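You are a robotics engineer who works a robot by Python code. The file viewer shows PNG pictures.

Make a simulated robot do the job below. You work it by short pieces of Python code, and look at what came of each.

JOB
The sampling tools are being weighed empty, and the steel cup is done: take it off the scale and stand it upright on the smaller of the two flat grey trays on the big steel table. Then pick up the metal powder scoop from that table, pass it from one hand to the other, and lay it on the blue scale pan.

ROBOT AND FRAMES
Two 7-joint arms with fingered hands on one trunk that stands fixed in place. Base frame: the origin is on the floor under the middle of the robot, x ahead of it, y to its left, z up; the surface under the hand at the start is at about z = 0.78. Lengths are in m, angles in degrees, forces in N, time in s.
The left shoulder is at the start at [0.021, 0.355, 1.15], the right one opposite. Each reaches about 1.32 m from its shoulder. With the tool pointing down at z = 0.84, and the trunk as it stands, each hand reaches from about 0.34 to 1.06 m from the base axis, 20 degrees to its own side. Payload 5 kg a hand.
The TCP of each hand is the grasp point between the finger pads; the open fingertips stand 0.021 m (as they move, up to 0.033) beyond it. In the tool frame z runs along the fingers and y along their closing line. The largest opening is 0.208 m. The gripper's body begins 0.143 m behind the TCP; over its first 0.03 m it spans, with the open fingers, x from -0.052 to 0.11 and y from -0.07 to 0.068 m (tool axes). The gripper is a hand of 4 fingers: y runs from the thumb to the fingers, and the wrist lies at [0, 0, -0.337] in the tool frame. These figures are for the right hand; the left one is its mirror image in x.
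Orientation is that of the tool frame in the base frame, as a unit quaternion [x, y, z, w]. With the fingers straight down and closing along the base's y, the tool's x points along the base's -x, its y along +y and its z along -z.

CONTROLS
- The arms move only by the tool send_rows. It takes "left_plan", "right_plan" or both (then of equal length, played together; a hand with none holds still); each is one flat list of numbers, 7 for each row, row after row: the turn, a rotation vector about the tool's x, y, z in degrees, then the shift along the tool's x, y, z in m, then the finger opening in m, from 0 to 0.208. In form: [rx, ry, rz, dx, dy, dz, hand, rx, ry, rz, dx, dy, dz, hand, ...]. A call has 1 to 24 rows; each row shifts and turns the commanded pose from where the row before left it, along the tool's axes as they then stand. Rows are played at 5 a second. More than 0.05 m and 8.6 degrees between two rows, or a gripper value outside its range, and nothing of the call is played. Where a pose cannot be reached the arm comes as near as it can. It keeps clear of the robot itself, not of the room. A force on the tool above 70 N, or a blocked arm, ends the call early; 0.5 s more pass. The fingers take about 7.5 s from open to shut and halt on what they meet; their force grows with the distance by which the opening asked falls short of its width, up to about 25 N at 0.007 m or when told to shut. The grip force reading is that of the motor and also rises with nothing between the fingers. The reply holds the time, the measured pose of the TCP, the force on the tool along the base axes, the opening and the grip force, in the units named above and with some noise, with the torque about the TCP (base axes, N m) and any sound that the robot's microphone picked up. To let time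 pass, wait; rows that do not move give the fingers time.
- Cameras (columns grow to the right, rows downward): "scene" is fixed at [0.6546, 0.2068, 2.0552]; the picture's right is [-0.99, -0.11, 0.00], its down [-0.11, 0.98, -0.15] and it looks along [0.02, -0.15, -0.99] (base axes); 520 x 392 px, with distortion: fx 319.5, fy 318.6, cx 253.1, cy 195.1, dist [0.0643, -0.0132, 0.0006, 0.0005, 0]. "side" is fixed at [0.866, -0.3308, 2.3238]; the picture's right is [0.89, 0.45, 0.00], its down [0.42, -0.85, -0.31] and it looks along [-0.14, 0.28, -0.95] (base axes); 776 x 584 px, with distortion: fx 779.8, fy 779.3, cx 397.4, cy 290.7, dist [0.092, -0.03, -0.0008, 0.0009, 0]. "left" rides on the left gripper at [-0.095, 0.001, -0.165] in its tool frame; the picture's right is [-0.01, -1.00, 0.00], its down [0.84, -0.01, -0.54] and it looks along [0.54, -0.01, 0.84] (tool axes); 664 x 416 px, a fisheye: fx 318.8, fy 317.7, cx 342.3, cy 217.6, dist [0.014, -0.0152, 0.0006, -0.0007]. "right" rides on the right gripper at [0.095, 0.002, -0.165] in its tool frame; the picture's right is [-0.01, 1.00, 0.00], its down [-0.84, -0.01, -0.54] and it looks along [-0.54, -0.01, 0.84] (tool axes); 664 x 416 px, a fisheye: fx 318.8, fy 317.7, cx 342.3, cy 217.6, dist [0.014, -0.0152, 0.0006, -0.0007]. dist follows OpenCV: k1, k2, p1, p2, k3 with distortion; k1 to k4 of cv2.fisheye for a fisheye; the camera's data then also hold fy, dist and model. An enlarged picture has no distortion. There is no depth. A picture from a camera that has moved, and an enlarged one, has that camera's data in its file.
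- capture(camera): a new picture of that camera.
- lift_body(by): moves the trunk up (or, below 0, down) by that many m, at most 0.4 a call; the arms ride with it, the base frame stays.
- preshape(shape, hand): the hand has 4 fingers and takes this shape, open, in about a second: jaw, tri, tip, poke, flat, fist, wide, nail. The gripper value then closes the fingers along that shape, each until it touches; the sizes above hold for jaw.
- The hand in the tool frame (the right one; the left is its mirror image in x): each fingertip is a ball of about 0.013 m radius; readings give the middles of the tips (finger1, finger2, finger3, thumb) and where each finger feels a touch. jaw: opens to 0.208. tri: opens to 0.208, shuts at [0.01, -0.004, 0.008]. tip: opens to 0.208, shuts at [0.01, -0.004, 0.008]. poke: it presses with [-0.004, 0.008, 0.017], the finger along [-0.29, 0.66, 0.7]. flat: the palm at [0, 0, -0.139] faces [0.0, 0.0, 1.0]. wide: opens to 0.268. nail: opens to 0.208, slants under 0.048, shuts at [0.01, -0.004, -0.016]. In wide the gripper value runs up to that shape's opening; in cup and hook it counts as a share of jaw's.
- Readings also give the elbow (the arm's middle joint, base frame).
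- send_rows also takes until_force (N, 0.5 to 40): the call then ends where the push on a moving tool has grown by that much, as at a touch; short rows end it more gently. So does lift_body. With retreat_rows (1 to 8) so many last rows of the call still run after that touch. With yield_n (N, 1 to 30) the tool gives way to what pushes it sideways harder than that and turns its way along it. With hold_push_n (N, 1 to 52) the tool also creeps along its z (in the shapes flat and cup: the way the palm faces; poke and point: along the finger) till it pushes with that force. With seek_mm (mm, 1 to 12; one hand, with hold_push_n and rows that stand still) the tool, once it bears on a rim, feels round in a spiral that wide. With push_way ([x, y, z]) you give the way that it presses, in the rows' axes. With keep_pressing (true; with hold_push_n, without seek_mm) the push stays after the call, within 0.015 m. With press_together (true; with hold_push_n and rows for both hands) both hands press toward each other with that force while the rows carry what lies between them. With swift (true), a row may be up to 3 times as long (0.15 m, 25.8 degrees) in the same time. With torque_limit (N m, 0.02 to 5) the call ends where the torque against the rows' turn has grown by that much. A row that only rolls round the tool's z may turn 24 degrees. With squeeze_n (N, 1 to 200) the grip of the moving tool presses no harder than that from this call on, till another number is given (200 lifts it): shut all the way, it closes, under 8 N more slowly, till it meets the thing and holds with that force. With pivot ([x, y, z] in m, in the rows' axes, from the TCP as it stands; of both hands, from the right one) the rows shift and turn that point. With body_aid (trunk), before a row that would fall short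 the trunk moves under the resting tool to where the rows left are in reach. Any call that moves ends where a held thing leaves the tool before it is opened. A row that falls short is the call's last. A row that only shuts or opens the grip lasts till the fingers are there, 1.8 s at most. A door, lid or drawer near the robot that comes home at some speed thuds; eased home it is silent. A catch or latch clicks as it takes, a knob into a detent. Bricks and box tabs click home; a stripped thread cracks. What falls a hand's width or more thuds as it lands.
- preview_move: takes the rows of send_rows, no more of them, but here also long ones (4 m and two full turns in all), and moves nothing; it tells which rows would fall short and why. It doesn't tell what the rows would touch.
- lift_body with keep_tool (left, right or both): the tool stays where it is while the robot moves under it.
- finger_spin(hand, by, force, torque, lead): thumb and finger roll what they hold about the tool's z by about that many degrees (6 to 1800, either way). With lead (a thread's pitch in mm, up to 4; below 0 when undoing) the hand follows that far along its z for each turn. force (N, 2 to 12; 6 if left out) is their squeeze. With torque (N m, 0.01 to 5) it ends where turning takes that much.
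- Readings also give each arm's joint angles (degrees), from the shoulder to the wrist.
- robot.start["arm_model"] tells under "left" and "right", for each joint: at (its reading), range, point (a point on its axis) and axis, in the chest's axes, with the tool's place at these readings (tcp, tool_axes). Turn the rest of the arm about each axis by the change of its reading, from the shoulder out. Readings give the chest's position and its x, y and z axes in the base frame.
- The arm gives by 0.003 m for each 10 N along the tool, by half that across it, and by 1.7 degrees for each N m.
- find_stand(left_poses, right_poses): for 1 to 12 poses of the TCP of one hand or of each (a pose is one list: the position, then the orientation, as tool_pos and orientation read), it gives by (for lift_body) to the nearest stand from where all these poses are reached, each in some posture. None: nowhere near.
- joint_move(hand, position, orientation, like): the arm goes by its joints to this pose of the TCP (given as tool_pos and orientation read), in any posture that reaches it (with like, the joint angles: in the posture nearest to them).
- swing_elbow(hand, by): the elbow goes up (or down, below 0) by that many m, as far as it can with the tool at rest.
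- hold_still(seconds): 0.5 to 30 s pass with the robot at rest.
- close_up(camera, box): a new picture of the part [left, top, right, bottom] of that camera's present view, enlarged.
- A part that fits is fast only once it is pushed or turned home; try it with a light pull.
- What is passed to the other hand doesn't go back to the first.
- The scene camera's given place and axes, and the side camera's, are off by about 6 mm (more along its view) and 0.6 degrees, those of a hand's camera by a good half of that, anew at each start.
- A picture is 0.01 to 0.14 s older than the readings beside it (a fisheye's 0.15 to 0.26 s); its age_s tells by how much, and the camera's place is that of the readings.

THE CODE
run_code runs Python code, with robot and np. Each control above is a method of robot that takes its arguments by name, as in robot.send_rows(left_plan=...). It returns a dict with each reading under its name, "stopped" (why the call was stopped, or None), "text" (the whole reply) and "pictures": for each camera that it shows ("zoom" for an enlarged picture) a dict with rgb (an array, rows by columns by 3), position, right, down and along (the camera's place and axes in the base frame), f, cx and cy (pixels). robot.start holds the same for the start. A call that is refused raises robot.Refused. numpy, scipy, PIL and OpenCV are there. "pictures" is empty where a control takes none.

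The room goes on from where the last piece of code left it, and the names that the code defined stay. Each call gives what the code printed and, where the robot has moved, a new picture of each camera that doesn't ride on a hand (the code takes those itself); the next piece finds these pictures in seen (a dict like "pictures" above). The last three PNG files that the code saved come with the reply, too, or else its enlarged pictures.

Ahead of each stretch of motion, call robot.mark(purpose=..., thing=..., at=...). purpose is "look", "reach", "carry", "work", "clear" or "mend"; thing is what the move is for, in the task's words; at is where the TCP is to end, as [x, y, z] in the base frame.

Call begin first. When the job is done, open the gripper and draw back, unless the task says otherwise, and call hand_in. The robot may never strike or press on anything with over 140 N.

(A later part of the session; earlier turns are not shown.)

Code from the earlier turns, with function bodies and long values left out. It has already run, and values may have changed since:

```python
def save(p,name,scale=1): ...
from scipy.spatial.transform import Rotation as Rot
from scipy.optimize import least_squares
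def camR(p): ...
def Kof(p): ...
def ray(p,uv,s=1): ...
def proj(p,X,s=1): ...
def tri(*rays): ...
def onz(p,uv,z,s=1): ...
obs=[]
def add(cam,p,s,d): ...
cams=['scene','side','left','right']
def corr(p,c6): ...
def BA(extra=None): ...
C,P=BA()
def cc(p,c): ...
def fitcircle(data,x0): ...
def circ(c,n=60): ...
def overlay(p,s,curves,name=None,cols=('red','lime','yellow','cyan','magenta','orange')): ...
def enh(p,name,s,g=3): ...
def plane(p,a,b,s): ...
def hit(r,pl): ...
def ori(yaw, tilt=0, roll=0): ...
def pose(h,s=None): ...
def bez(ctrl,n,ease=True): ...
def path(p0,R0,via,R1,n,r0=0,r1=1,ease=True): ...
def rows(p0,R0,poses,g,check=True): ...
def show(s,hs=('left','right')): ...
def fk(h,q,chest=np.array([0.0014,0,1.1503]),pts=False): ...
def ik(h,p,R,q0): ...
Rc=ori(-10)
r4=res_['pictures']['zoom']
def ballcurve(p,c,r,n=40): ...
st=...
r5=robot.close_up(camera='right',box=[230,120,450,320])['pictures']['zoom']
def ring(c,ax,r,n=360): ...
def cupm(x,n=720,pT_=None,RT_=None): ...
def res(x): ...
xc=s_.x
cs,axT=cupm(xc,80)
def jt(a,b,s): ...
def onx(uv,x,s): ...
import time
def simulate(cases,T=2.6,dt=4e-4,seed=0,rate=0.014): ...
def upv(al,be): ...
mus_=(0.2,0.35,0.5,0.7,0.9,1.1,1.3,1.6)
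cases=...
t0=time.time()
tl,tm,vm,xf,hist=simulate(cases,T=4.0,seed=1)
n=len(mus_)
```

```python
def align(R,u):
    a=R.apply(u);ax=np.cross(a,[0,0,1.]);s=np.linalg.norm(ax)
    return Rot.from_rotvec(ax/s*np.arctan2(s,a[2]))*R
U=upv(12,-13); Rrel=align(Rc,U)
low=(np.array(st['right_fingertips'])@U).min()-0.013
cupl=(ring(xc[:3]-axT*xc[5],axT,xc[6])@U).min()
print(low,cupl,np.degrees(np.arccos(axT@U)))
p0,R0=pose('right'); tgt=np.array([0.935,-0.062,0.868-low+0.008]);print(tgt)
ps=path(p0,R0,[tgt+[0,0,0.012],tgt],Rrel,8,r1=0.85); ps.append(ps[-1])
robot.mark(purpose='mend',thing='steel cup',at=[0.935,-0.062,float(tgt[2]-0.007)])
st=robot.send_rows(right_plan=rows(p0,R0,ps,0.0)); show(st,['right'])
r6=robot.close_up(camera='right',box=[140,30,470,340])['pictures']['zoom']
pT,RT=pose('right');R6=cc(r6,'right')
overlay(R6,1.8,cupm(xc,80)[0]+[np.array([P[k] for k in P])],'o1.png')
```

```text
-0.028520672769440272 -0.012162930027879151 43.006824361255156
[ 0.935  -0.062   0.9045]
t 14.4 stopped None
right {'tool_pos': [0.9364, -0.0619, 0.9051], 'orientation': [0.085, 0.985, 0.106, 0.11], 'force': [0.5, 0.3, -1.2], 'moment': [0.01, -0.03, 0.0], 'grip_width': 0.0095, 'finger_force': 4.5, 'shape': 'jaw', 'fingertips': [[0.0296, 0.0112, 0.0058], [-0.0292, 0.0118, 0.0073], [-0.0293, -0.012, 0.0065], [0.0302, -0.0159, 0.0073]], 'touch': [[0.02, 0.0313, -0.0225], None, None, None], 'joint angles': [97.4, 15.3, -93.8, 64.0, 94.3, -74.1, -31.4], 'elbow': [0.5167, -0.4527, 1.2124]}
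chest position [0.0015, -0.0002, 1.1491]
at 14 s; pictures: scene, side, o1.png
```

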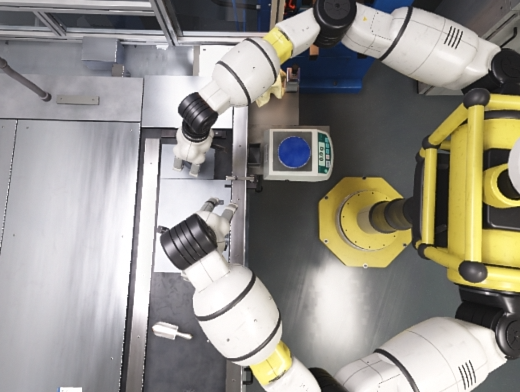

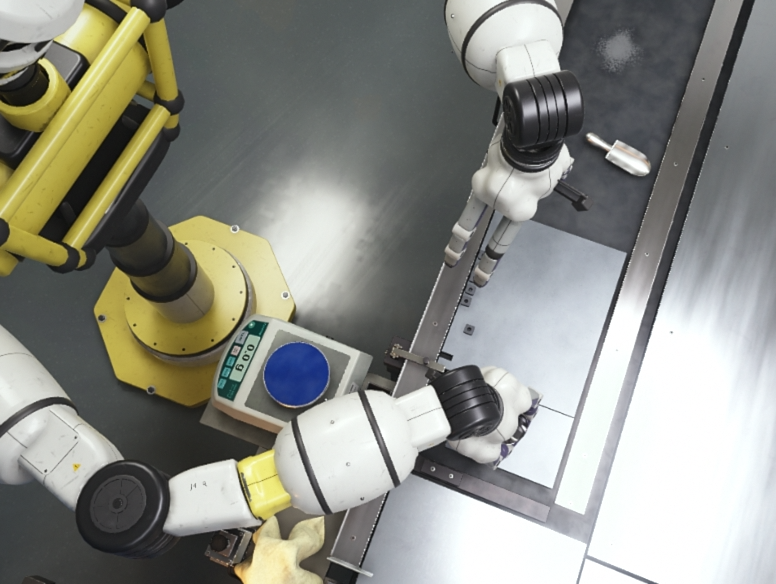

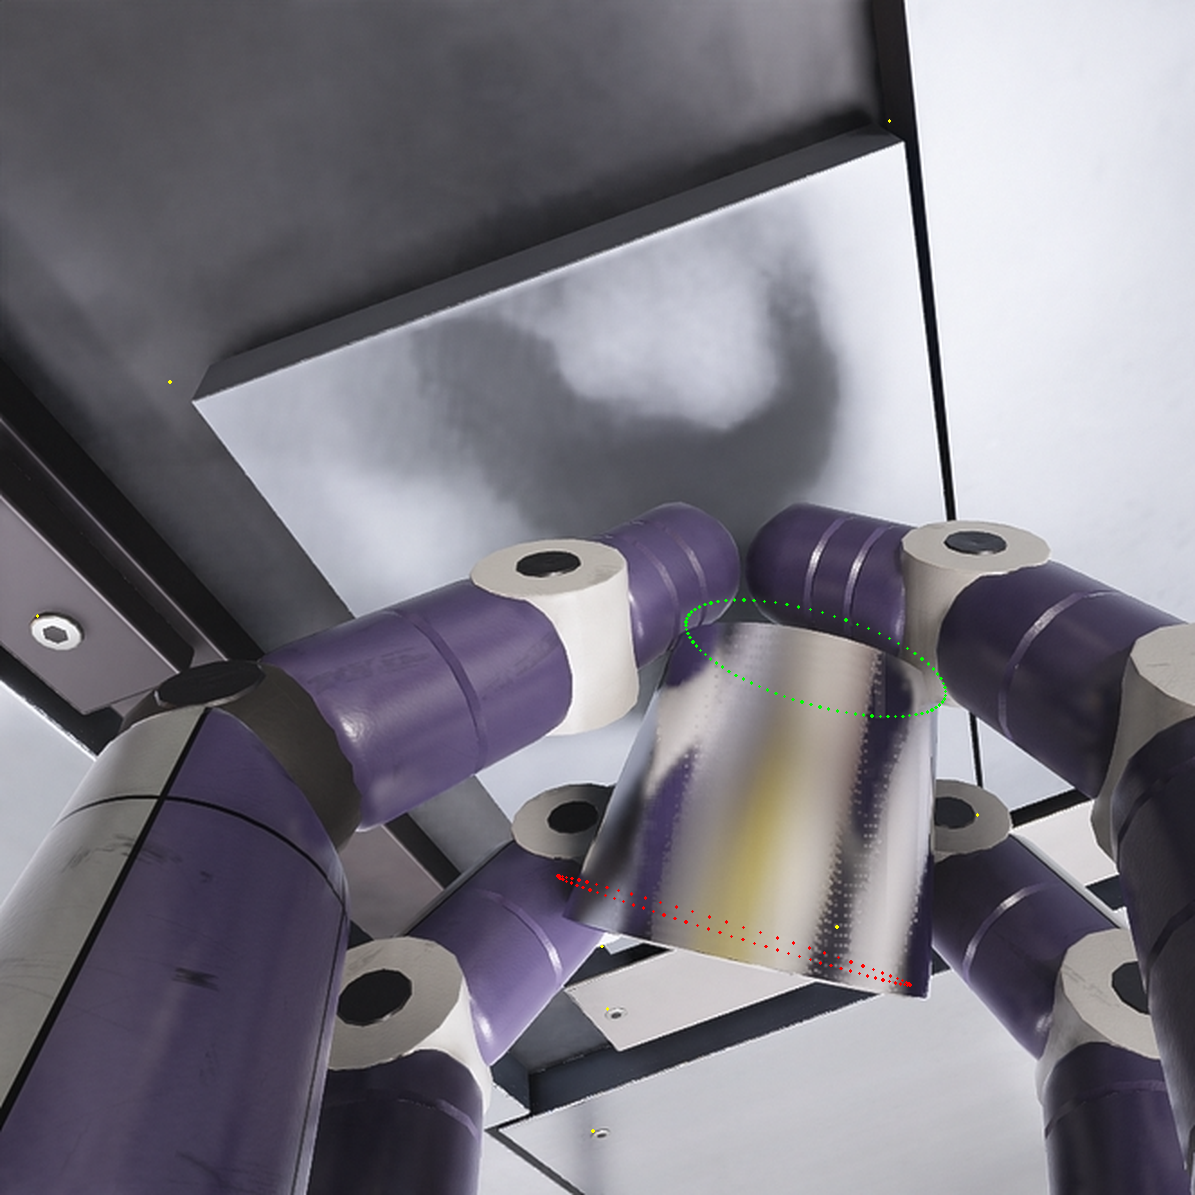

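```python
add('right',r6,1.8,{'trayB':(192,402),'trayC':(903,142),'bar1':(56,634),'scr1':(616,1014),'scr7':(601,1134)})
add('right',r5,1.6,{'trayA':(415,916),'scr1':(416,1031),'scr2':(789,961)})
add('right',r4,1.6,{'scr4':(649,959)})
C,P=BA()
for c in cams: print(c,np.degrees(C[c][:3]),C[c][3:])
for n in ('trayA','trayB','trayC','trayD','c1','c2','scr4'): print(n,P[n])
r7=robot.close_up(camera='right',box=[230,120,450,320])['pictures']['zoom']
l6=robot.close_up(camera='left',box=[520,0,630,55])['pictures']['zoom']
z14=robot.close_up(camera='side',box=[460,380,570,470])['pictures']['zoom']
R7=cc(r7,'right');tips=pT+RT.apply(st['right_fingertips'])
overlay(R7,1.6,cupm(xc,80)[0]+[np.vstack([ballcurve(R7,t,0.013) for t in tips])],'o1.png');save(l6,'l6.png',1.2);save(z14,'z14.png',1.4)
```

```text
cost 19.538317539222813 [ 0.2754  0.0515  0.0732  0.0022 -0.0009]
scene [-0.2778 -0.5546  0.1063] [-0.0048 -0.0057 -0.0177]
side [-0.226  -0.1131 -0.0363] [-0.0055 -0.0025 -0.0037]
left [0.3159 0.1166 0.3312] [-0.0026  0.0002 -0.0056]
right [-0.36    0.3578  0.0208] [ 0.001   0.0013 -0.0038]
trayA [ 1.0652 -0.1266  0.8722]
trayB [ 0.8623 -0.1458  0.8721]
trayC [ 0.8494 -0.0123  0.8725]
trayD [1.0519 0.008  0.8728]
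c1 [0.9029 0.532  0.87  ]
c2 [0.9083 0.5722 0.8828]
scr4 [ 0.7653 -0.1529  0.8747]
at 14 s; pictures: o1.png, l6.png, z14.png
```

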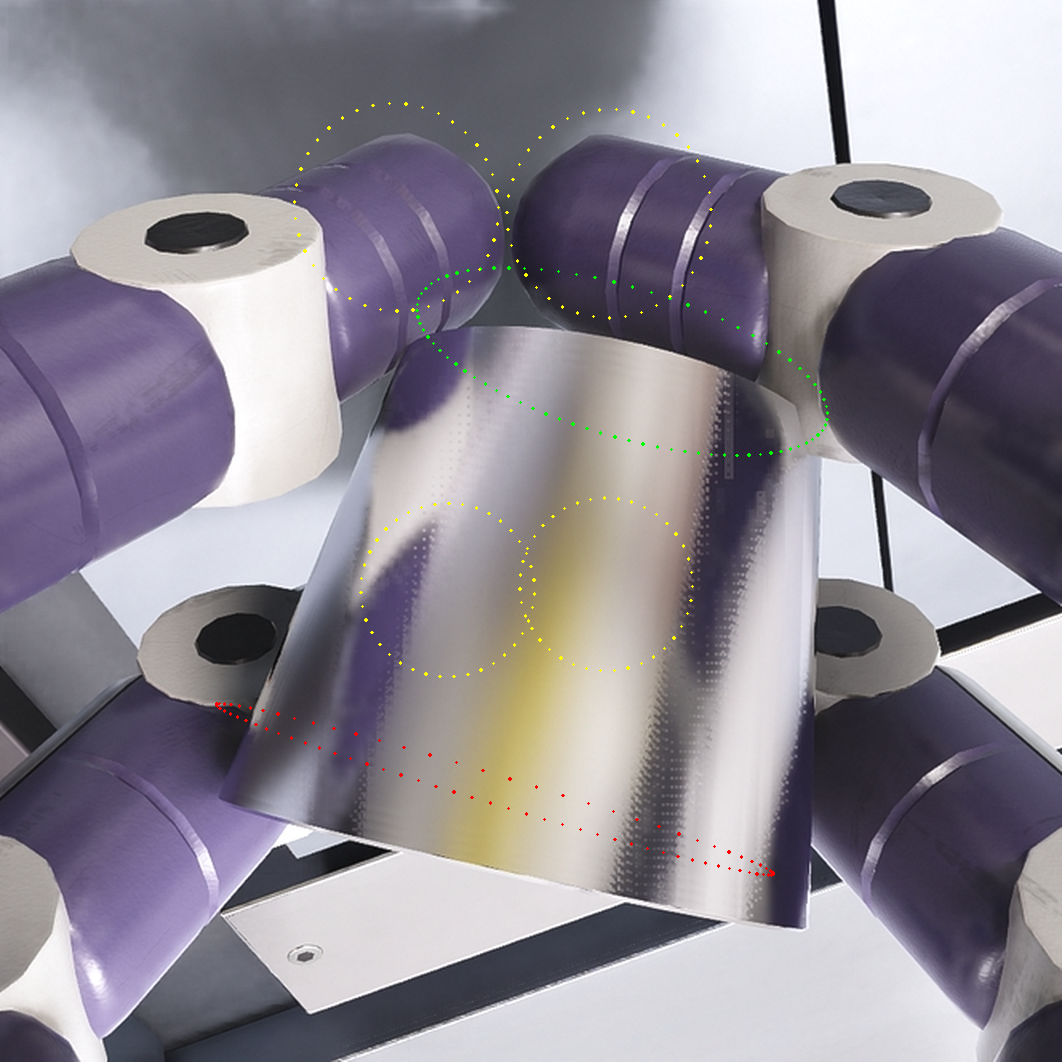

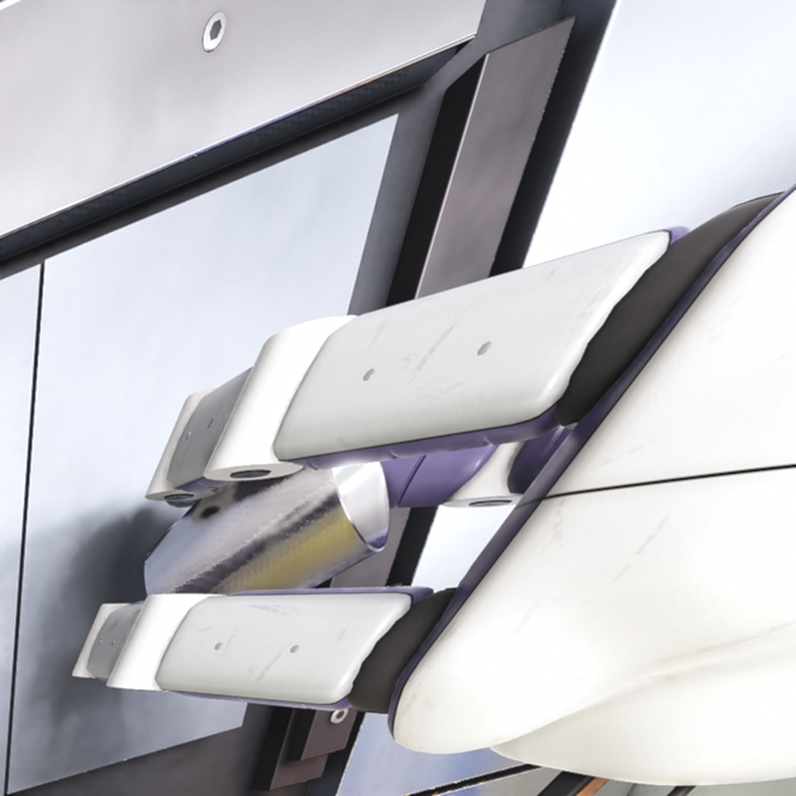

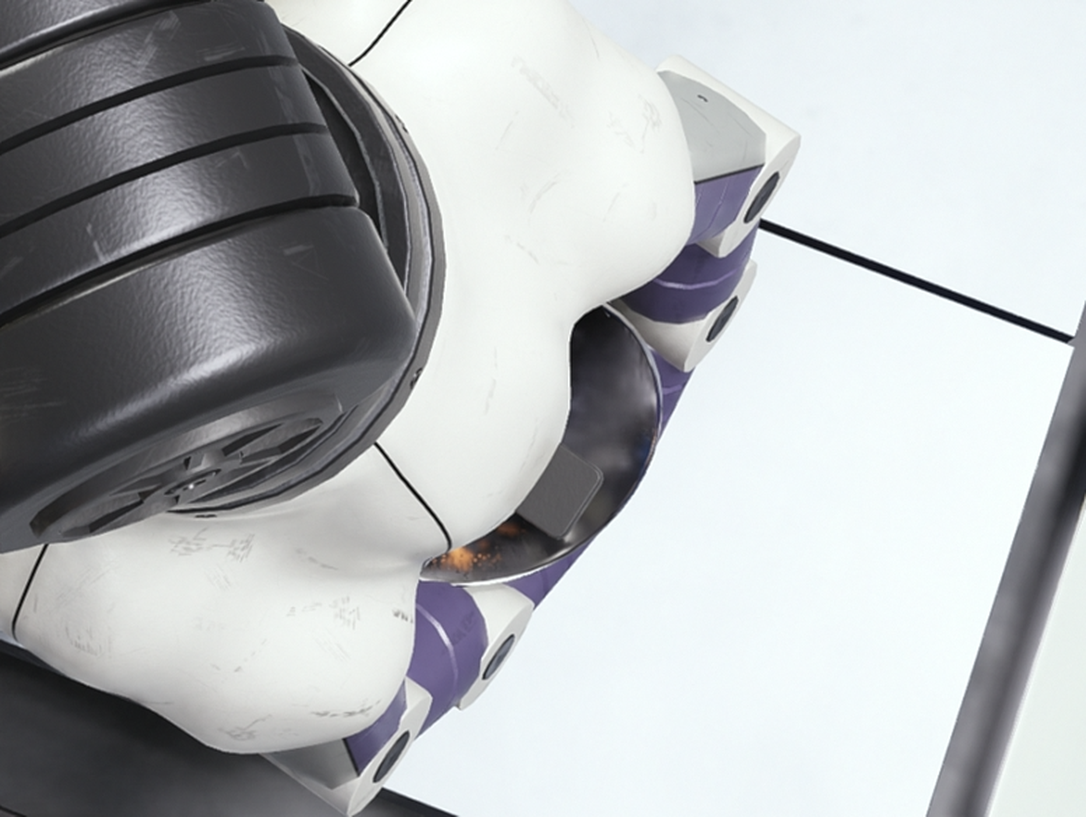

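```python
tipobs=[('right',r7,(610,233),1.6,tips[0]),('right',r7,(405,233),1.6,tips[3])]
def BA():
    names=sorted({o[0] for o in obs if not (o[0][0]=='b' and o[0][1] in '-0123456789')})
    key=lambda c,p:(c,)+tuple(np.round(p['position'],3))
    keys=sorted({key(o[1],o[2]) for o in obs if o[1] in('left','right')})
    X0=[tri(*[ray(p,uv,s) for k,c,p,uv,s in obs if k==n])[0] for n in names]
    loc=[camR(p).T@ray(p,uv,s)[1] for k,c,p,uv,s in obs]; tl_=[camR(p).T@ray(p,uv,s)[1] for c,p,uv,s,X in tipobs]
    o2=29+3*len(names)
    def unpack(x):
        C={c:x[6*i:6*i+6] for i,c in enumerate(cams)}
        P={n:x[29+3*i:32+3*i] for i,n in enumerate(names)}
        for a in (30,90,150,-30,-90,-150): P['b%d'%a]=np.array([x[27]+x[24]*np.cos(np.radians(a)+x[26]),x[28]+x[24]*np.sin(np.radians(a)+x[26]),x[25]])
        E={k:x[o2+6*i:o2+6*i+6] for i,k in enumerate(keys)}
        return C,P,E
    def res(x,det=False):
        C,P,E=unpack(x); r=[];cache={}
        for (k,c,p,uv,s),d in zip(obs,loc):
            kk=key(c,p)
            if kk not in cache: q=corr(p,C[c]+E.get(kk,0));cache[kk]=(camR(q).T,q['position'])
            Rt,o=cache[kk]; v=Rt@(P[k]-o); v/=np.linalg.norm(v)
            e=(v-d)/{'scene':0.0007,'side':0.0005,'left':0.0012,'right':0.0012}[c]
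            if det and np.linalg.norm(e)>2.5: print(k,c,e)
            r+=list(e)
        for (c,p,uv,s,X),d in zip(tipobs,tl_):
            q=corr(p,C[c]);v=camR(q).T@(X-q['position']); v/=np.linalg.norm(v); r+=list((v-d)/0.005)
            if det: print('tip',(v-d)*180)
        for c in cams:
            f=1 if c in('scene','side') else 0.55
            r+=list(C[c][:3]/(np.radians(0.4)*f))+list(C[c][3:]/(np.array([0.004,0.004,0.007])*f))
        for k in keys: r+=list(E[k][:3]/np.radians(0.15))+list(E[k][3:]/0.001)
        for a,b in (('trayA','trayB'),('trayB','trayC'),('trayC','trayD'),('scr1','scr2'),('scr2','scr3'),('scr3','scrS'),('scr4','scr5')): r.append((P[a][2]-P[b][2])/0.001)
        r+=[x[27]/0.005,x[28]/0.005]
        for n,z in zknown: r.append((P[n][2]-z)/0.001)
        return np.array(r)
    x0=np.r_[np.zeros(24),0.28,0.05,0.05,0,0,np.ravel(X0),np.zeros(6*len(keys))]
    s=least_squares(res,x0); res(s.x,True); C,P,E=unpack(s.x)
    print('cost',s.cost,s.x[24:29])
    for c in cams: print(c,np.degrees(C[c][:3]),C[c][3:])
    for k in keys: print(k[0],np.array(k[1:]),np.degrees(E[k][:3]),E[k][3:])
    return C,P
zknown=[]
C,P=BA()
for n in ('trayA','trayB','trayC','trayD','c1','c2','scr4'): print(n,P[n])
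R7=cc(r7,'right')
def fitcup(dat,ends,x0):
    def res(x):
        xx=np.r_[x,0.0546,0.0267];cs,ax=cupm(xx,1440);r=[]
        for p,s,i,pts,w in dat:
            uv=proj(p,cs[i],s)
            for a in pts: r.append(w*np.min(np.linalg.norm(uv-a,axis=1)))
        if ends:
            p,s,a,b=ends;uv=proj(p,cs[0],s); e=np.subtract(b,a).astype(float);L=np.linalg.norm(e);t=(uv-a)@e/L
            r+=[3*t.min(),3*(t.max()-L)]
        return r
    s_=least_squares(res,x0[:5],x_scale=[.01,.01,.01,.3,.3]);x=np.r_[s_.x,0.0546,0.0267];ax=cupm(x)[1]
    print(x,s_.cost,'axis tool',ax,'base c',x[:3]-ax*x[5],'axis base',RT.apply(ax),'tilt',np.degrees(np.arccos(RT.apply(ax)[2])),'lowest z',cupm(x)[0][1][:,2].min())
    return x,ax
xc,axT=fitcup([(R7,1.6,0,[(400,848),(520,875),(650,903)],1),(R7,1.6,1,[(420,335),(480,326),(560,331),(640,346),(730,370),(795,405)],1)],(R7,1.6,(220,797),(808,928)),xc)
```

```text
tip [0.5526 0.4032 0.0544]
tip [-0.3983 -0.3605 -0.1117]
cost 17.912197058469285 [ 0.2751  0.0514  0.0734 -0.0006 -0.0025]
scene [-0.2341 -0.4411  0.068 ] [-0.0051 -0.0048 -0.0133]
side [-0.2104 -0.2372 -0.0285] [-0.0044 -0.0015  0.001 ]
left [0.1398 0.123  0.2252] [-0.0014 -0.0005 -0.0016]
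right [-0.1946  0.1933 -0.0144] [ 0.0009 -0.0011 -0.0025]
left [0.881 0.205 1.266] [0.065  0.0572 0.1047] [-0.0003 -0.0001 -0.0001]
right [ 0.459 -0.134  1.149] [-0.0573 -0.0019  0.0059] [-0.      0.0003 -0.0001]
right [ 0.482 -0.335  1.284] [-0.0519  0.0826 -0.0143] [0.0004 0.0005 0.0002]
right [ 0.807 -0.074  1.044] [-0.035  -0.0392  0.0137] [-0.0007 -0.0006 -0.0003]
right [ 0.828 -0.053  1.086] [ 0.0565  0.0361 -0.0192] [ 0.0003 -0.0005  0.    ]
trayA [ 1.0626 -0.1267  0.8688]
trayB [ 0.8601 -0.1461  0.8691]
trayC [ 0.8473 -0.0128  0.8697]
trayD [1.0493 0.0076 0.8698]
c1 [0.9003 0.5306 0.8667]
c2 [0.9056 0.5708 0.8794]
scr4 [ 0.7632 -0.1534  0.8721]
[-0.0236 -0.0023 -0.0505 -0.9001 -0.2911  0.0546  0.0267] 28.598098535041867 axis tool [-0.6539 -0.2115 -0.7264] base c [ 0.0121  0.0093 -0.0109] axis base [ 0.4278 -0.4663  0.7743] tilt 39.25872439452638 lowest z 0.8982587760351091
at 14 s; pictures: none, as the robot has not moved
```

```python
mus_=(0.2,0.3,0.4,0.5,0.6,0.7,0.85,1.0,1.2,1.5)
cases=[dict(al=al,be=be,mu=mu_,up=upv(al,be),hv=[vx,vy,0]) for al,be in ((12,-13),(8,-13),(12,-17),(6,-17),(17,-13)) for vx,vy in ((0,0),(0.007,0.003),(0.012,0.003)) for mu_ in mus_]
t0=time.time();tl,tm,vm,xf,hist=simulate(cases,T=4.0,seed=2);print(time.time()-t0)
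n=len(mus_)
for i in range(0,len(cases),n): print(cases[i]['al'],cases[i]['be'],cases[i]['hv'][:2],'ok',(tl[i:i+n]<45).sum(),'end',tl[i:i+n].round(),'max',tm[i:i+n].round(),'v',vm[i:i+n].max().round(2))
for k,h in enumerate(hist): print(round(0.028*max(0,k*0.2-0.15),3),h[n:2*n].round())
print(xf[n:2*n])
```

```text
14.27271842956543
12 -13 [0, 0] ok 10 end [0. 0. 0. 0. 0. 0. 0. 0. 0. 0.] max [39. 41. 42. 37. 43. 43. 42. 43. 43. 44.] v 0.18
12 -13 [0.007, 0.003] ok 10 end [0. 0. 0. 0. 0. 1. 0. 0. 0. 0.] max [36. 39. 39. 42. 42. 41. 44. 41. 46. 45.] v 0.41
12 -13 [0.012, 0.003] ok 9 end [ 0.  0.  0.  0.  0.  0.  0.  0.  2. 83.] max [ 42.  39.  43.  42.  42.  43.  43.  45.  43. 105.] v 0.37
8 -13 [0, 0] ok 10 end [0. 0. 0. 0. 0. 0. 0. 0. 0. 0.] max [46. 42. 45. 42. 45. 44. 45. 47. 45. 47.] v 0.25
8 -13 [0.007, 0.003] ok 9 end [ 0.  0.  0.  0.  0.  0.  0.  0.  0. 83.] max [44. 41. 42. 44. 41. 45. 44. 45. 47. 96.] v 0.38
8 -13 [0.012, 0.003] ok 10 end [0. 0. 0. 0. 0. 0. 0. 0. 0. 0.] max [43. 41. 40. 45. 44. 44. 45. 45. 47. 44.] v 0.3
12 -17 [0, 0] ok 7 end [83.  1. 83.  0.  0.  0.  0. 83.  0.  0.] max [83. 39. 83. 45. 43. 45. 44. 83. 46. 45.] v 0.18
12 -17 [0.007, 0.003] ok 7 end [ 0. 83. 83.  0.  0.  2.  4.  0.  0. 83.] max [ 41.  83.  83.  46.  45.  38.  43.  43.  44. 107.] v 0.39
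12 -17 [0.012, 0.003] ok 10 end [0. 0. 0. 0. 0. 0. 0. 0. 0. 0.] max [42. 40. 43. 41. 41. 45. 44. 46. 46. 70.] v 0.23
6 -17 [0, 0] ok 10 end [0. 0. 0. 0. 0. 0. 0. 0. 0. 0.] max [45. 46. 47. 46. 42. 46. 47. 46. 51. 51.] v 0.24
6 -17 [0.007, 0.003] ok 10 end [0. 0. 0. 0. 0. 0. 0. 0. 0. 0.] max [46. 48. 46. 47. 47. 48. 49. 48. 48. 51.] v 0.23
6 -17 [0.012, 0.003] ok 10 end [0. 0. 0. 0. 0. 0. 0. 0. 0. 0.] max [44. 47. 48. 47. 48. 44. 49. 49. 48. 49.] v 0.25
17 -13 [0, 0] ok 9 end [ 0.  0. 83.  0.  0.  0.  0.  0.  0.  0.] max [36. 38. 83. 38. 39. 41. 45. 41. 43. 44.] v 0.19
17 -13 [0.007, 0.003] ok 9 end [ 0.  0.  0.  2.  0.  0.  0.  0.  0. 83.] max [ 39.  40.  39.  47.  43.  43.  41.  39.  46. 105.] v 0.38
17 -13 [0.012, 0.003] ok 9 end [ 0.  0.  0.  0.  0. 83.  0.  0.  0.  0.] max [37. 36. 40. 37. 38. 83. 40. 43. 40. 60.] v 0.25
0.0 [35. 39. 39. 39. 37. 40. 38. 39. 40. 42.]
0.001 [36. 39. 36. 39. 40. 35. 40. 37. 42. 42.]
0.007 [32. 35. 33. 38. 38. 33. 40. 36. 46. 45.]
0.013 [35. 36. 36. 42. 42. 36. 43. 39. 44. 44.]
0.018 [34. 35. 35. 42. 42. 35. 43. 39. 43. 43.]
0.024 [31. 34. 33. 41. 41. 33. 43. 41. 40. 43.]
0.029 [34. 31. 31. 40. 40. 32. 43. 39. 35. 40.]
0.035 [34. 23. 21. 37. 38. 21. 41. 37. 41. 36.]
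0.041 [29. 20. 22. 28. 26. 23. 34. 21. 26. 40.]
0.046 [27. 32. 33. 22. 23. 38. 23. 24.  2. 17.]
0.052 [28. 31. 33. 31. 30. 31. 27. 34.  0.  7.]
0.057 [31. 30. 31. 38. 37. 40. 32. 36.  0.  2.]
0.063 [28. 30. 31. 30. 31. 33. 31. 32.  0.  1.]
0.069 [27. 28. 28. 28. 29. 31. 29. 30.  0.  0.]
0.074 [24. 26. 28. 27. 28. 30. 28. 29.  0.  0.]
0.08 [17. 24. 26. 25. 26. 28. 26. 27.  0.  0.]
0.085 [ 4. 21. 23. 21. 23. 26. 23. 25.  0.  0.]
0.091 [ 3. 10. 20. 16. 19. 24. 18. 22.  0.  0.]
0.097 [ 0.  1.  2.  0.  1. 19.  6. 14.  0.  0.]
0.102 [0. 0. 0. 0. 0. 8. 0. 0. 0. 0.]
[[-0.0022 -0.0257  0.0146]
 [-0.0005 -0.0302  0.0145]
 [-0.0005 -0.0293  0.0124]
 [ 0.0081 -0.0229  0.011 ]
 [ 0.0073 -0.0248  0.013 ]
 [ 0.002  -0.0338  0.0113]
 [ 0.0031 -0.0282  0.0094]
 [ 0.0084 -0.025   0.0112]
 [-0.0138 -0.0141  0.0213]
 [-0.0074  0.0003  0.023 ]]
at 14 s; pictures: none, as the robot has not moved
```

```python
def zrel(g): return 0.8693+0.013+0.0012-np.array([0.03,-max(0.016,g/2+0.013),0.008])@U
dirx=Rc.apply([1,0,0]);diry=Rc.apply([0,1,0])
p0,R0=pose('right')
gs=[0.0,0.014,0.019,0.024,0.029,0.034,0.039,0.039]
ps=[(np.r_[(p0+dirx*0.0007*min(i,6))[:2],zrel(g)],R0) for i,g in enumerate(gs)]
print([round(p[2],4) for p,R in ps])
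st=robot.send_rows(right_plan=rows(p0,R0,ps,gs)); show(st,['right'])
r8=robot.close_up(camera='right',box=[230,100,450,300])['pictures']['zoom']
l7=robot.close_up(camera='left',box=[520,0,630,55])['pictures']['zoom']
save(r8,'r8.png',1.6);save(l7,'l7.png',1.2)
```

```text
[np.float64(0.9008), np.float64(0.9017), np.float64(0.9023), np.float64(0.9028), np.float64(0.9034), np.float64(0.904), np.float64(0.9045), np.float64(0.9045)]
t 17.1 stopped None
right {'tool_pos': [0.9312, -0.0624, 0.9041], 'orientation': [0.083, 0.985, 0.106, 0.112], 'force': [-0.7, -0.7, 1.2], 'moment': [-0.14, 0.05, 0.01], 'grip_width': 0.0402, 'finger_force': 9.3, 'shape': 'jaw', 'fingertips': [[0.0284, 0.0282, 0.0065], [-0.0289, 0.0262, 0.0068], [-0.0288, -0.0272, 0.0077], [0.0304, -0.0324, 0.0071]], 'touch': [[0.0223, 0.0208, 0.0048], [-0.0219, 0.0207, 0.0026], [-0.0218, -0.0198, 0.0058], [0.0228, -0.0267, 0.0091]], 'joint angles': [97.4, 15.8, -93.8, 65.3, 93.8, -74.0, -30.5], 'elbow': [0.5177, -0.4617, 1.2077]}
chest position [0.0015, -0.0002, 1.1491]
at 17 s; pictures: scene, side, r8.png, l7.png
```

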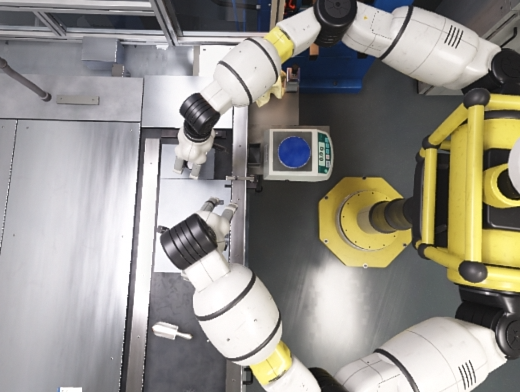

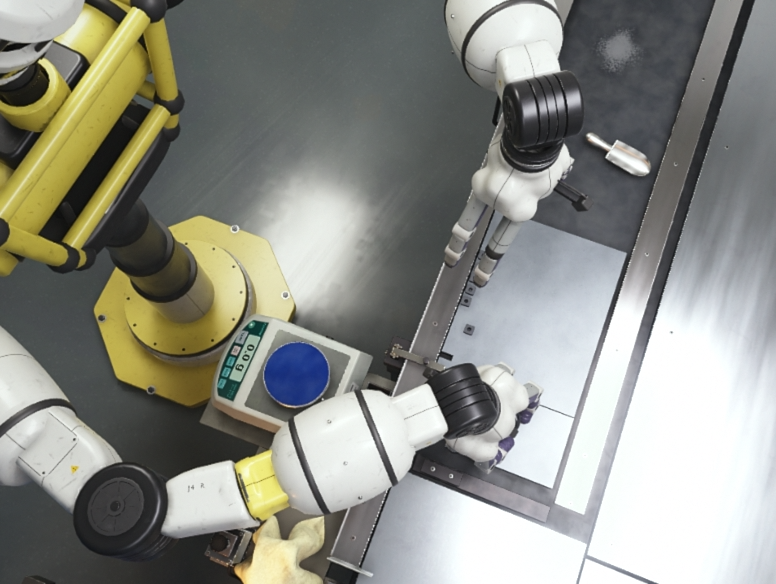

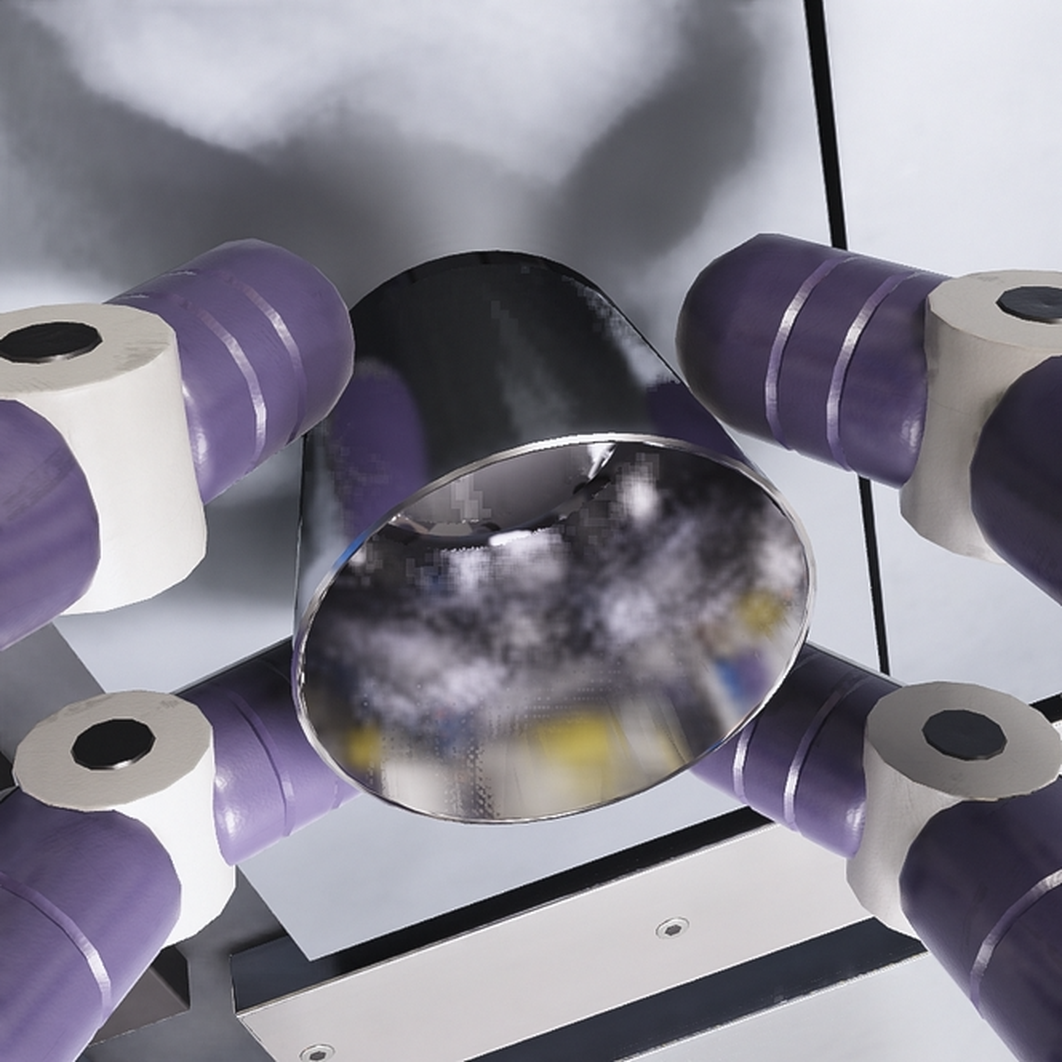

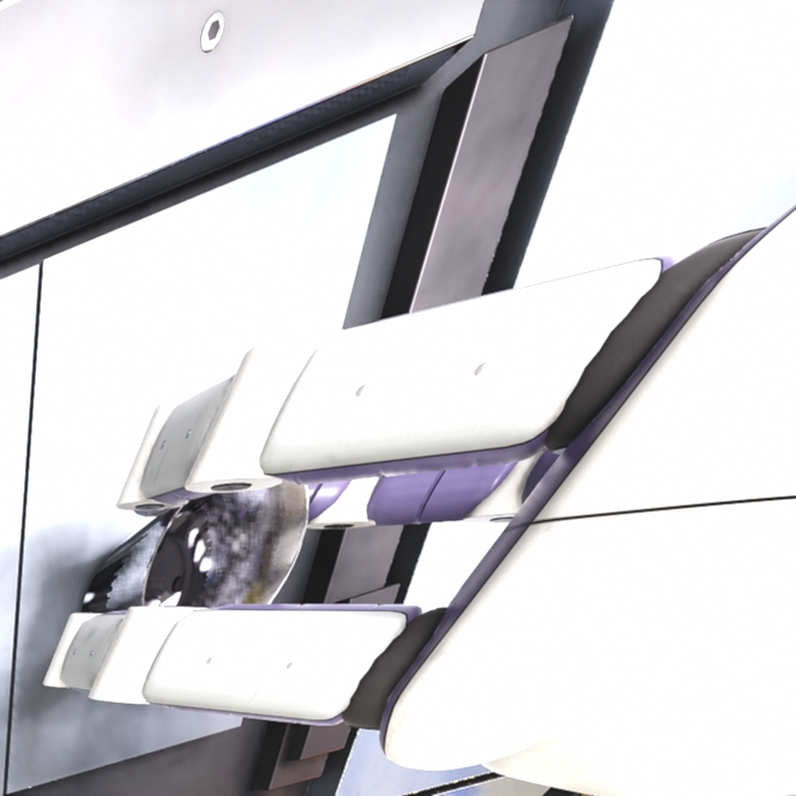

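```python
pT,RT=pose('right');R8=cc(r8,'right')
xc,axT=fitcup([(R8,1.6,0,[(292,680),(330,575),(420,483),(520,441),(620,432),(740,458),(816,570),(790,670),(700,765),(600,812),(480,824),(360,790)],1),(R8,1.6,1,[(360,298),(420,262),(490,250),(570,268),(615,300)],1)],None,[0,0,-0.02,-0.2,0.2])
print(pT+RT.apply(xc[:3]))
```

```text
[-0.0023  0.005  -0.0187 -0.189   0.2419  0.0546  0.0267] 23.08803367228811 axis tool [-0.1806  0.2313 -0.956 ] base c [ 0.0075 -0.0076  0.0334] axis base [-0.0216  0.0074  0.9997] tilt 1.3104409861142519 lowest z 0.8683819869009702
[ 0.9297 -0.0615  0.9236]
at 17 s; pictures: none, as the robot has not moved
```

```python
p0,R0=pose('right')
wait=np.array([0.82,-0.07,1.02])
robot.mark(purpose='clear',thing='steel cup',at=list(wait))
gs=[0.046,0.052,0.058,0.064,0.07,0.076,0.082,0.088,0.09]
ps=[(np.r_[p0[:2],zrel(g)+0.0015],R0) for g in gs]
p1=ps[-1][0]
ps+=path(p1,R0,[p1+[0,0,0.09],p1+[0,0,0.11],wait],ori(20),15,r0=0.28)
gs+=[0.09]*15
st=robot.send_rows(right_plan=rows(p0,R0,ps,gs)); show(st,['right'])
z15=robot.close_up(camera='scene',box=[155,135,225,188])['pictures']['zoom']
save(z15,'z15.png',1.5); save(robot.capture(camera='right')['pictures']['right'],'pr.png',1.5)
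```

```text
t 24.0 stopped None
right {'tool_pos': [0.8199, -0.0687, 1.0184], 'orientation': [-0.175, 0.985, -0.001, 0.001], 'force': [-0.2, 0.6, -0.5], 'moment': [0.02, 0.02, 0.0], 'grip_width': 0.0899, 'finger_force': 0.2, 'shape': 'jaw', 'fingertips': [[0.0289, 0.0582, 0.0073], [-0.0288, 0.0577, 0.0084], [-0.0286, -0.0572, 0.0084], [0.0302, -0.0565, 0.0081]], 'joint angles': [105.8, 11.3, -92.3, 63.7, 103.2, -97.4, -57.1], 'elbow': [0.5108, -0.4196, 1.2876]}
chest position [-0.0006, 0.0006, 1.1514]
at 24 s; pictures: scene, side, z15.png, pr.png
```

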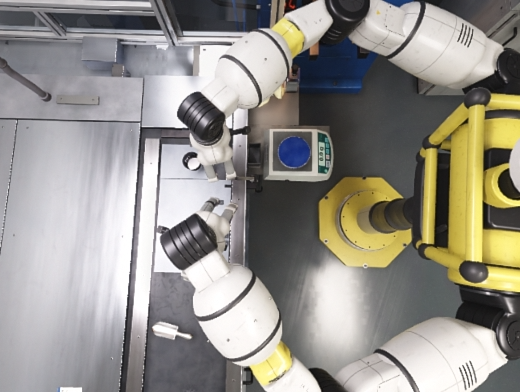

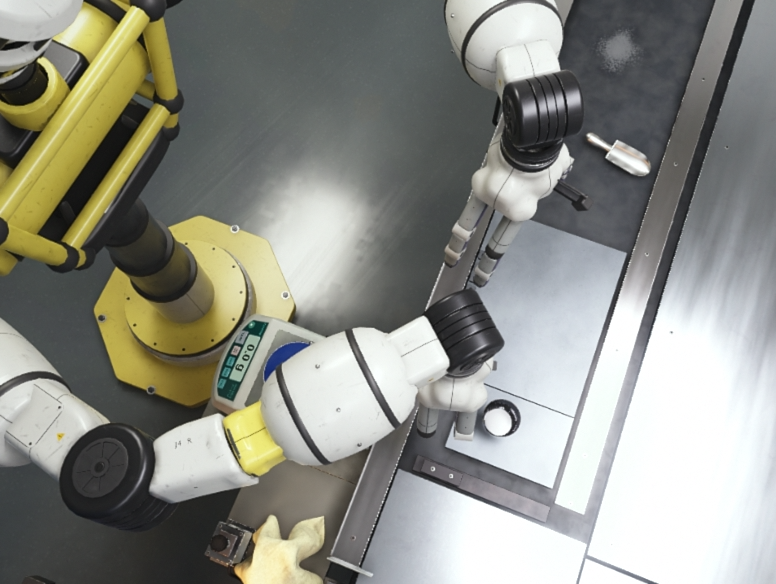

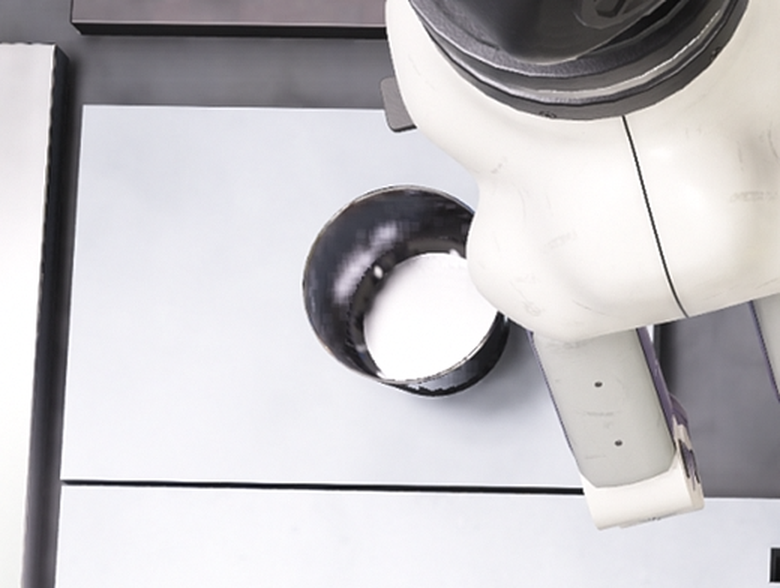

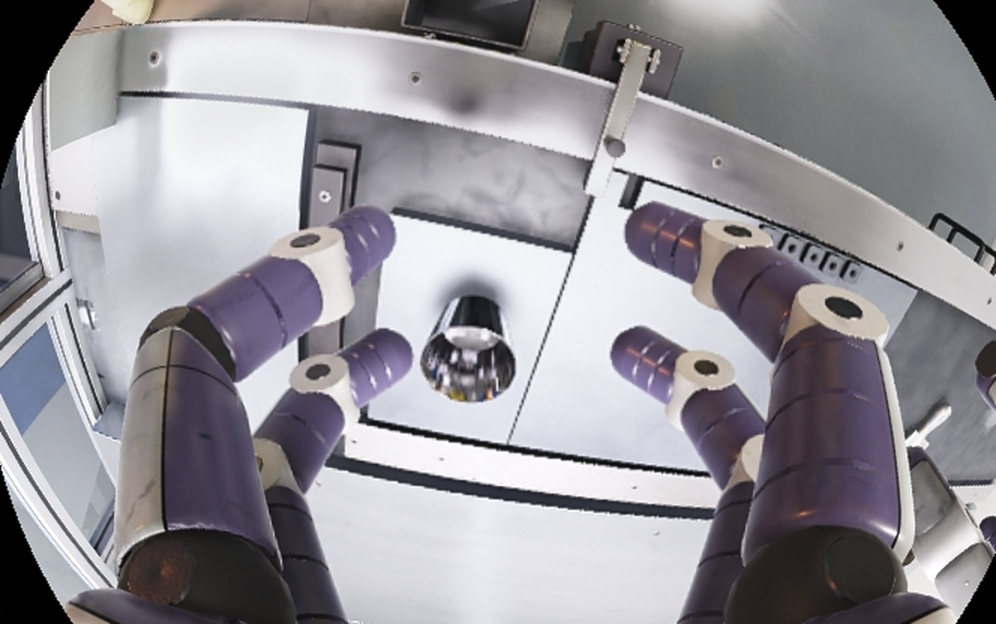

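```python
robot.mark(purpose='reach',thing='metal powder scoop',at=[0.866,0.556,0.878])
st=robot.preshape(shape='tip',hand='left'); print(st['text'])
save(robot.capture(camera='left')['pictures']['left'],'pl.png',1.7)
```

```text
time_s: 24.9
left_tool_pos: [0.7875, 0.2195, 1.104]
left_orientation: [0.088, 0.996, 0.0, 0.0]
left_force: [0.0, 0.7, 0.3]
left_moment: [-0.04, 0.01, 0.0]
left_grip_width: 0.2076
left_finger_force: 0.1
left_shape: tip
left_fingertips: [[-0.0288, 0.1171, 0.0073], [0.0288, 0.1175, 0.0081], [0.0291, -0.1175, 0.0081], [-0.0291, -0.1168, 0.0077]]
left_joint angles: [107.8, 25.6, -84.8, 73.3, -77.9, 106.6, -49.9]
left_elbow: [0.4723, 0.5402, 1.2941]
right_tool_pos: [0.8202, -0.0687, 1.0181]
right_orientation: [-0.175, 0.985, 0.0, 0.0]
right_force: [0.3, -0.4, -0.5]
right_moment: [-0.01, 0.03, 0.01]
right_grip_width: 0.0899
right_finger_force: 0.1
right_shape: jaw
right_fingertips: [[0.0289, 0.0582, 0.0073], [-0.0288, 0.0577, 0.0084], [-0.0286, -0.0572, 0.0084], [0.0302, -0.0565, 0.0081]]
right_joint angles: [105.8, 11.2, -92.3, 63.5, 103.3, -97.4, -57.2]
right_elbow: [0.5108, -0.4196, 1.2876]
trunk travel left (down, up): [-0.528, 0.093]
chest position: [-0.0005, 0.0007, 1.1514]
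chest axes: [[1.0, 0.0, -0.0027], [0.0, 1.0, 0.0], [0.0027, 0.0, 1.0]]
at 25 s; pictures: scene, side, pl.png
```

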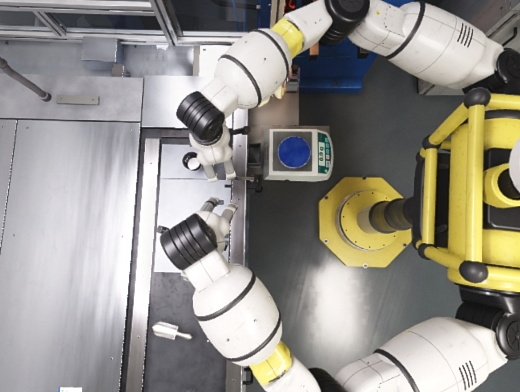

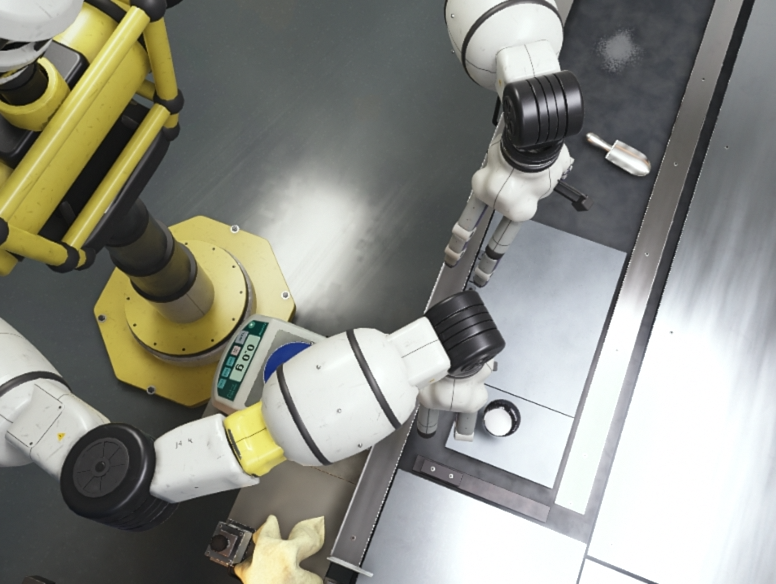

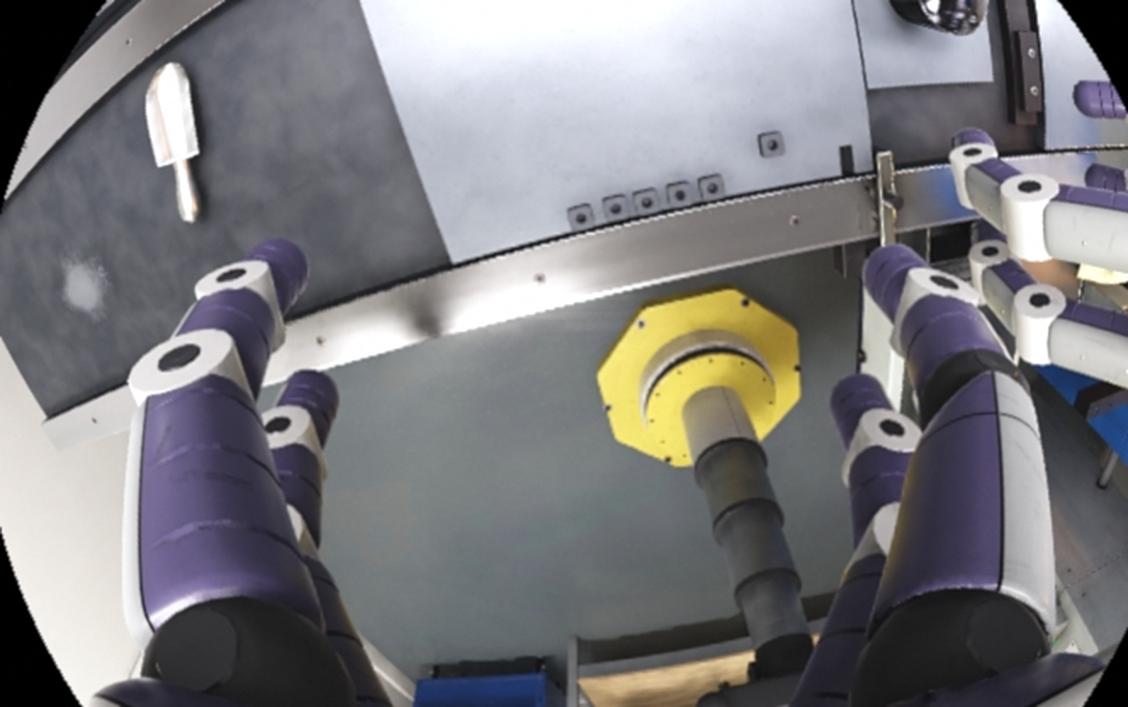

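```python
l8=robot.close_up(camera='left',box=[0,130,160,416])['pictures']['zoom']; save(l8,'l8.png',1.4)
pl3=robot.capture(camera='left')['pictures']['left'];PL=cc(pl3,'left')
for uv in ((47,420),(55,450),(0,340),(94,421)): print(uv,onz(PL,uv,0.872,1.7))
for uv in ((140,420),(130,440),(100,690),(20,560),(5,380)): print(uv,ray(PL,uv,1.7)[1],onz(PL,uv,0.0,1.7))
z16=robot.close_up(camera='scene',box=[190,270,520,392])['pictures']['zoom']; save(z16,'z16.png',2)
SC=cc(robot.start['pictures']['scene'],'scene');SD=cc(robot.start['pictures']['side'],'side')
for z in (0.0,1.1):
    print(z,[onz(SC,uv,z) for uv in ((260,391),(400,391),(519,391))],[onz(SD,uv,z) for uv in ((200,0),(400,0),(600,0))])
```

```text
(47, 420) [0.6773 1.0284 0.872 ]
(55, 450) [0.6236 1.0656 0.872 ]
(0, 340) [0.8187 1.0439 0.872 ]
(94, 421) [0.6612 0.892  0.872 ]
(140, 420) [-0.3128  0.7846 -0.5353] [0.1416 2.0639 0.    ]
(130, 440) [-0.3285  0.7991 -0.5035] [0.0552 2.2177 0.    ]
(100, 690) [-0.5391  0.8299 -0.144 ] [-3.8622  7.5096  0.    ]
(20, 560) [-0.3405  0.9113 -0.2314] [-0.9825  5.1971  0.    ]
(5, 380) [-0.1248  0.9074 -0.4014] [0.4881 3.0714 0.    ]
0.0 [array([0.5375, 1.0628, 0.    ]), array([-0.2689,  0.9568,  0.    ]), array([-0.9245,  0.8603,  0.    ])] [array([-0.5743,  0.9755,  0.    ]), array([0.0484, 1.2914, 0.    ]), array([0.674 , 1.5949, 0.    ])]
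1.1 [array([0.6026, 0.6066, 1.1   ]), array([0.225, 0.557, 1.1  ]), array([-0.0821,  0.5117,  1.1   ])] [array([0.1054, 0.3568, 1.1   ]), array([0.4333, 0.5232, 1.1   ]), array([0.7627, 0.683 , 1.1   ])]
at 25 s; pictures: l8.png, z16.png
```

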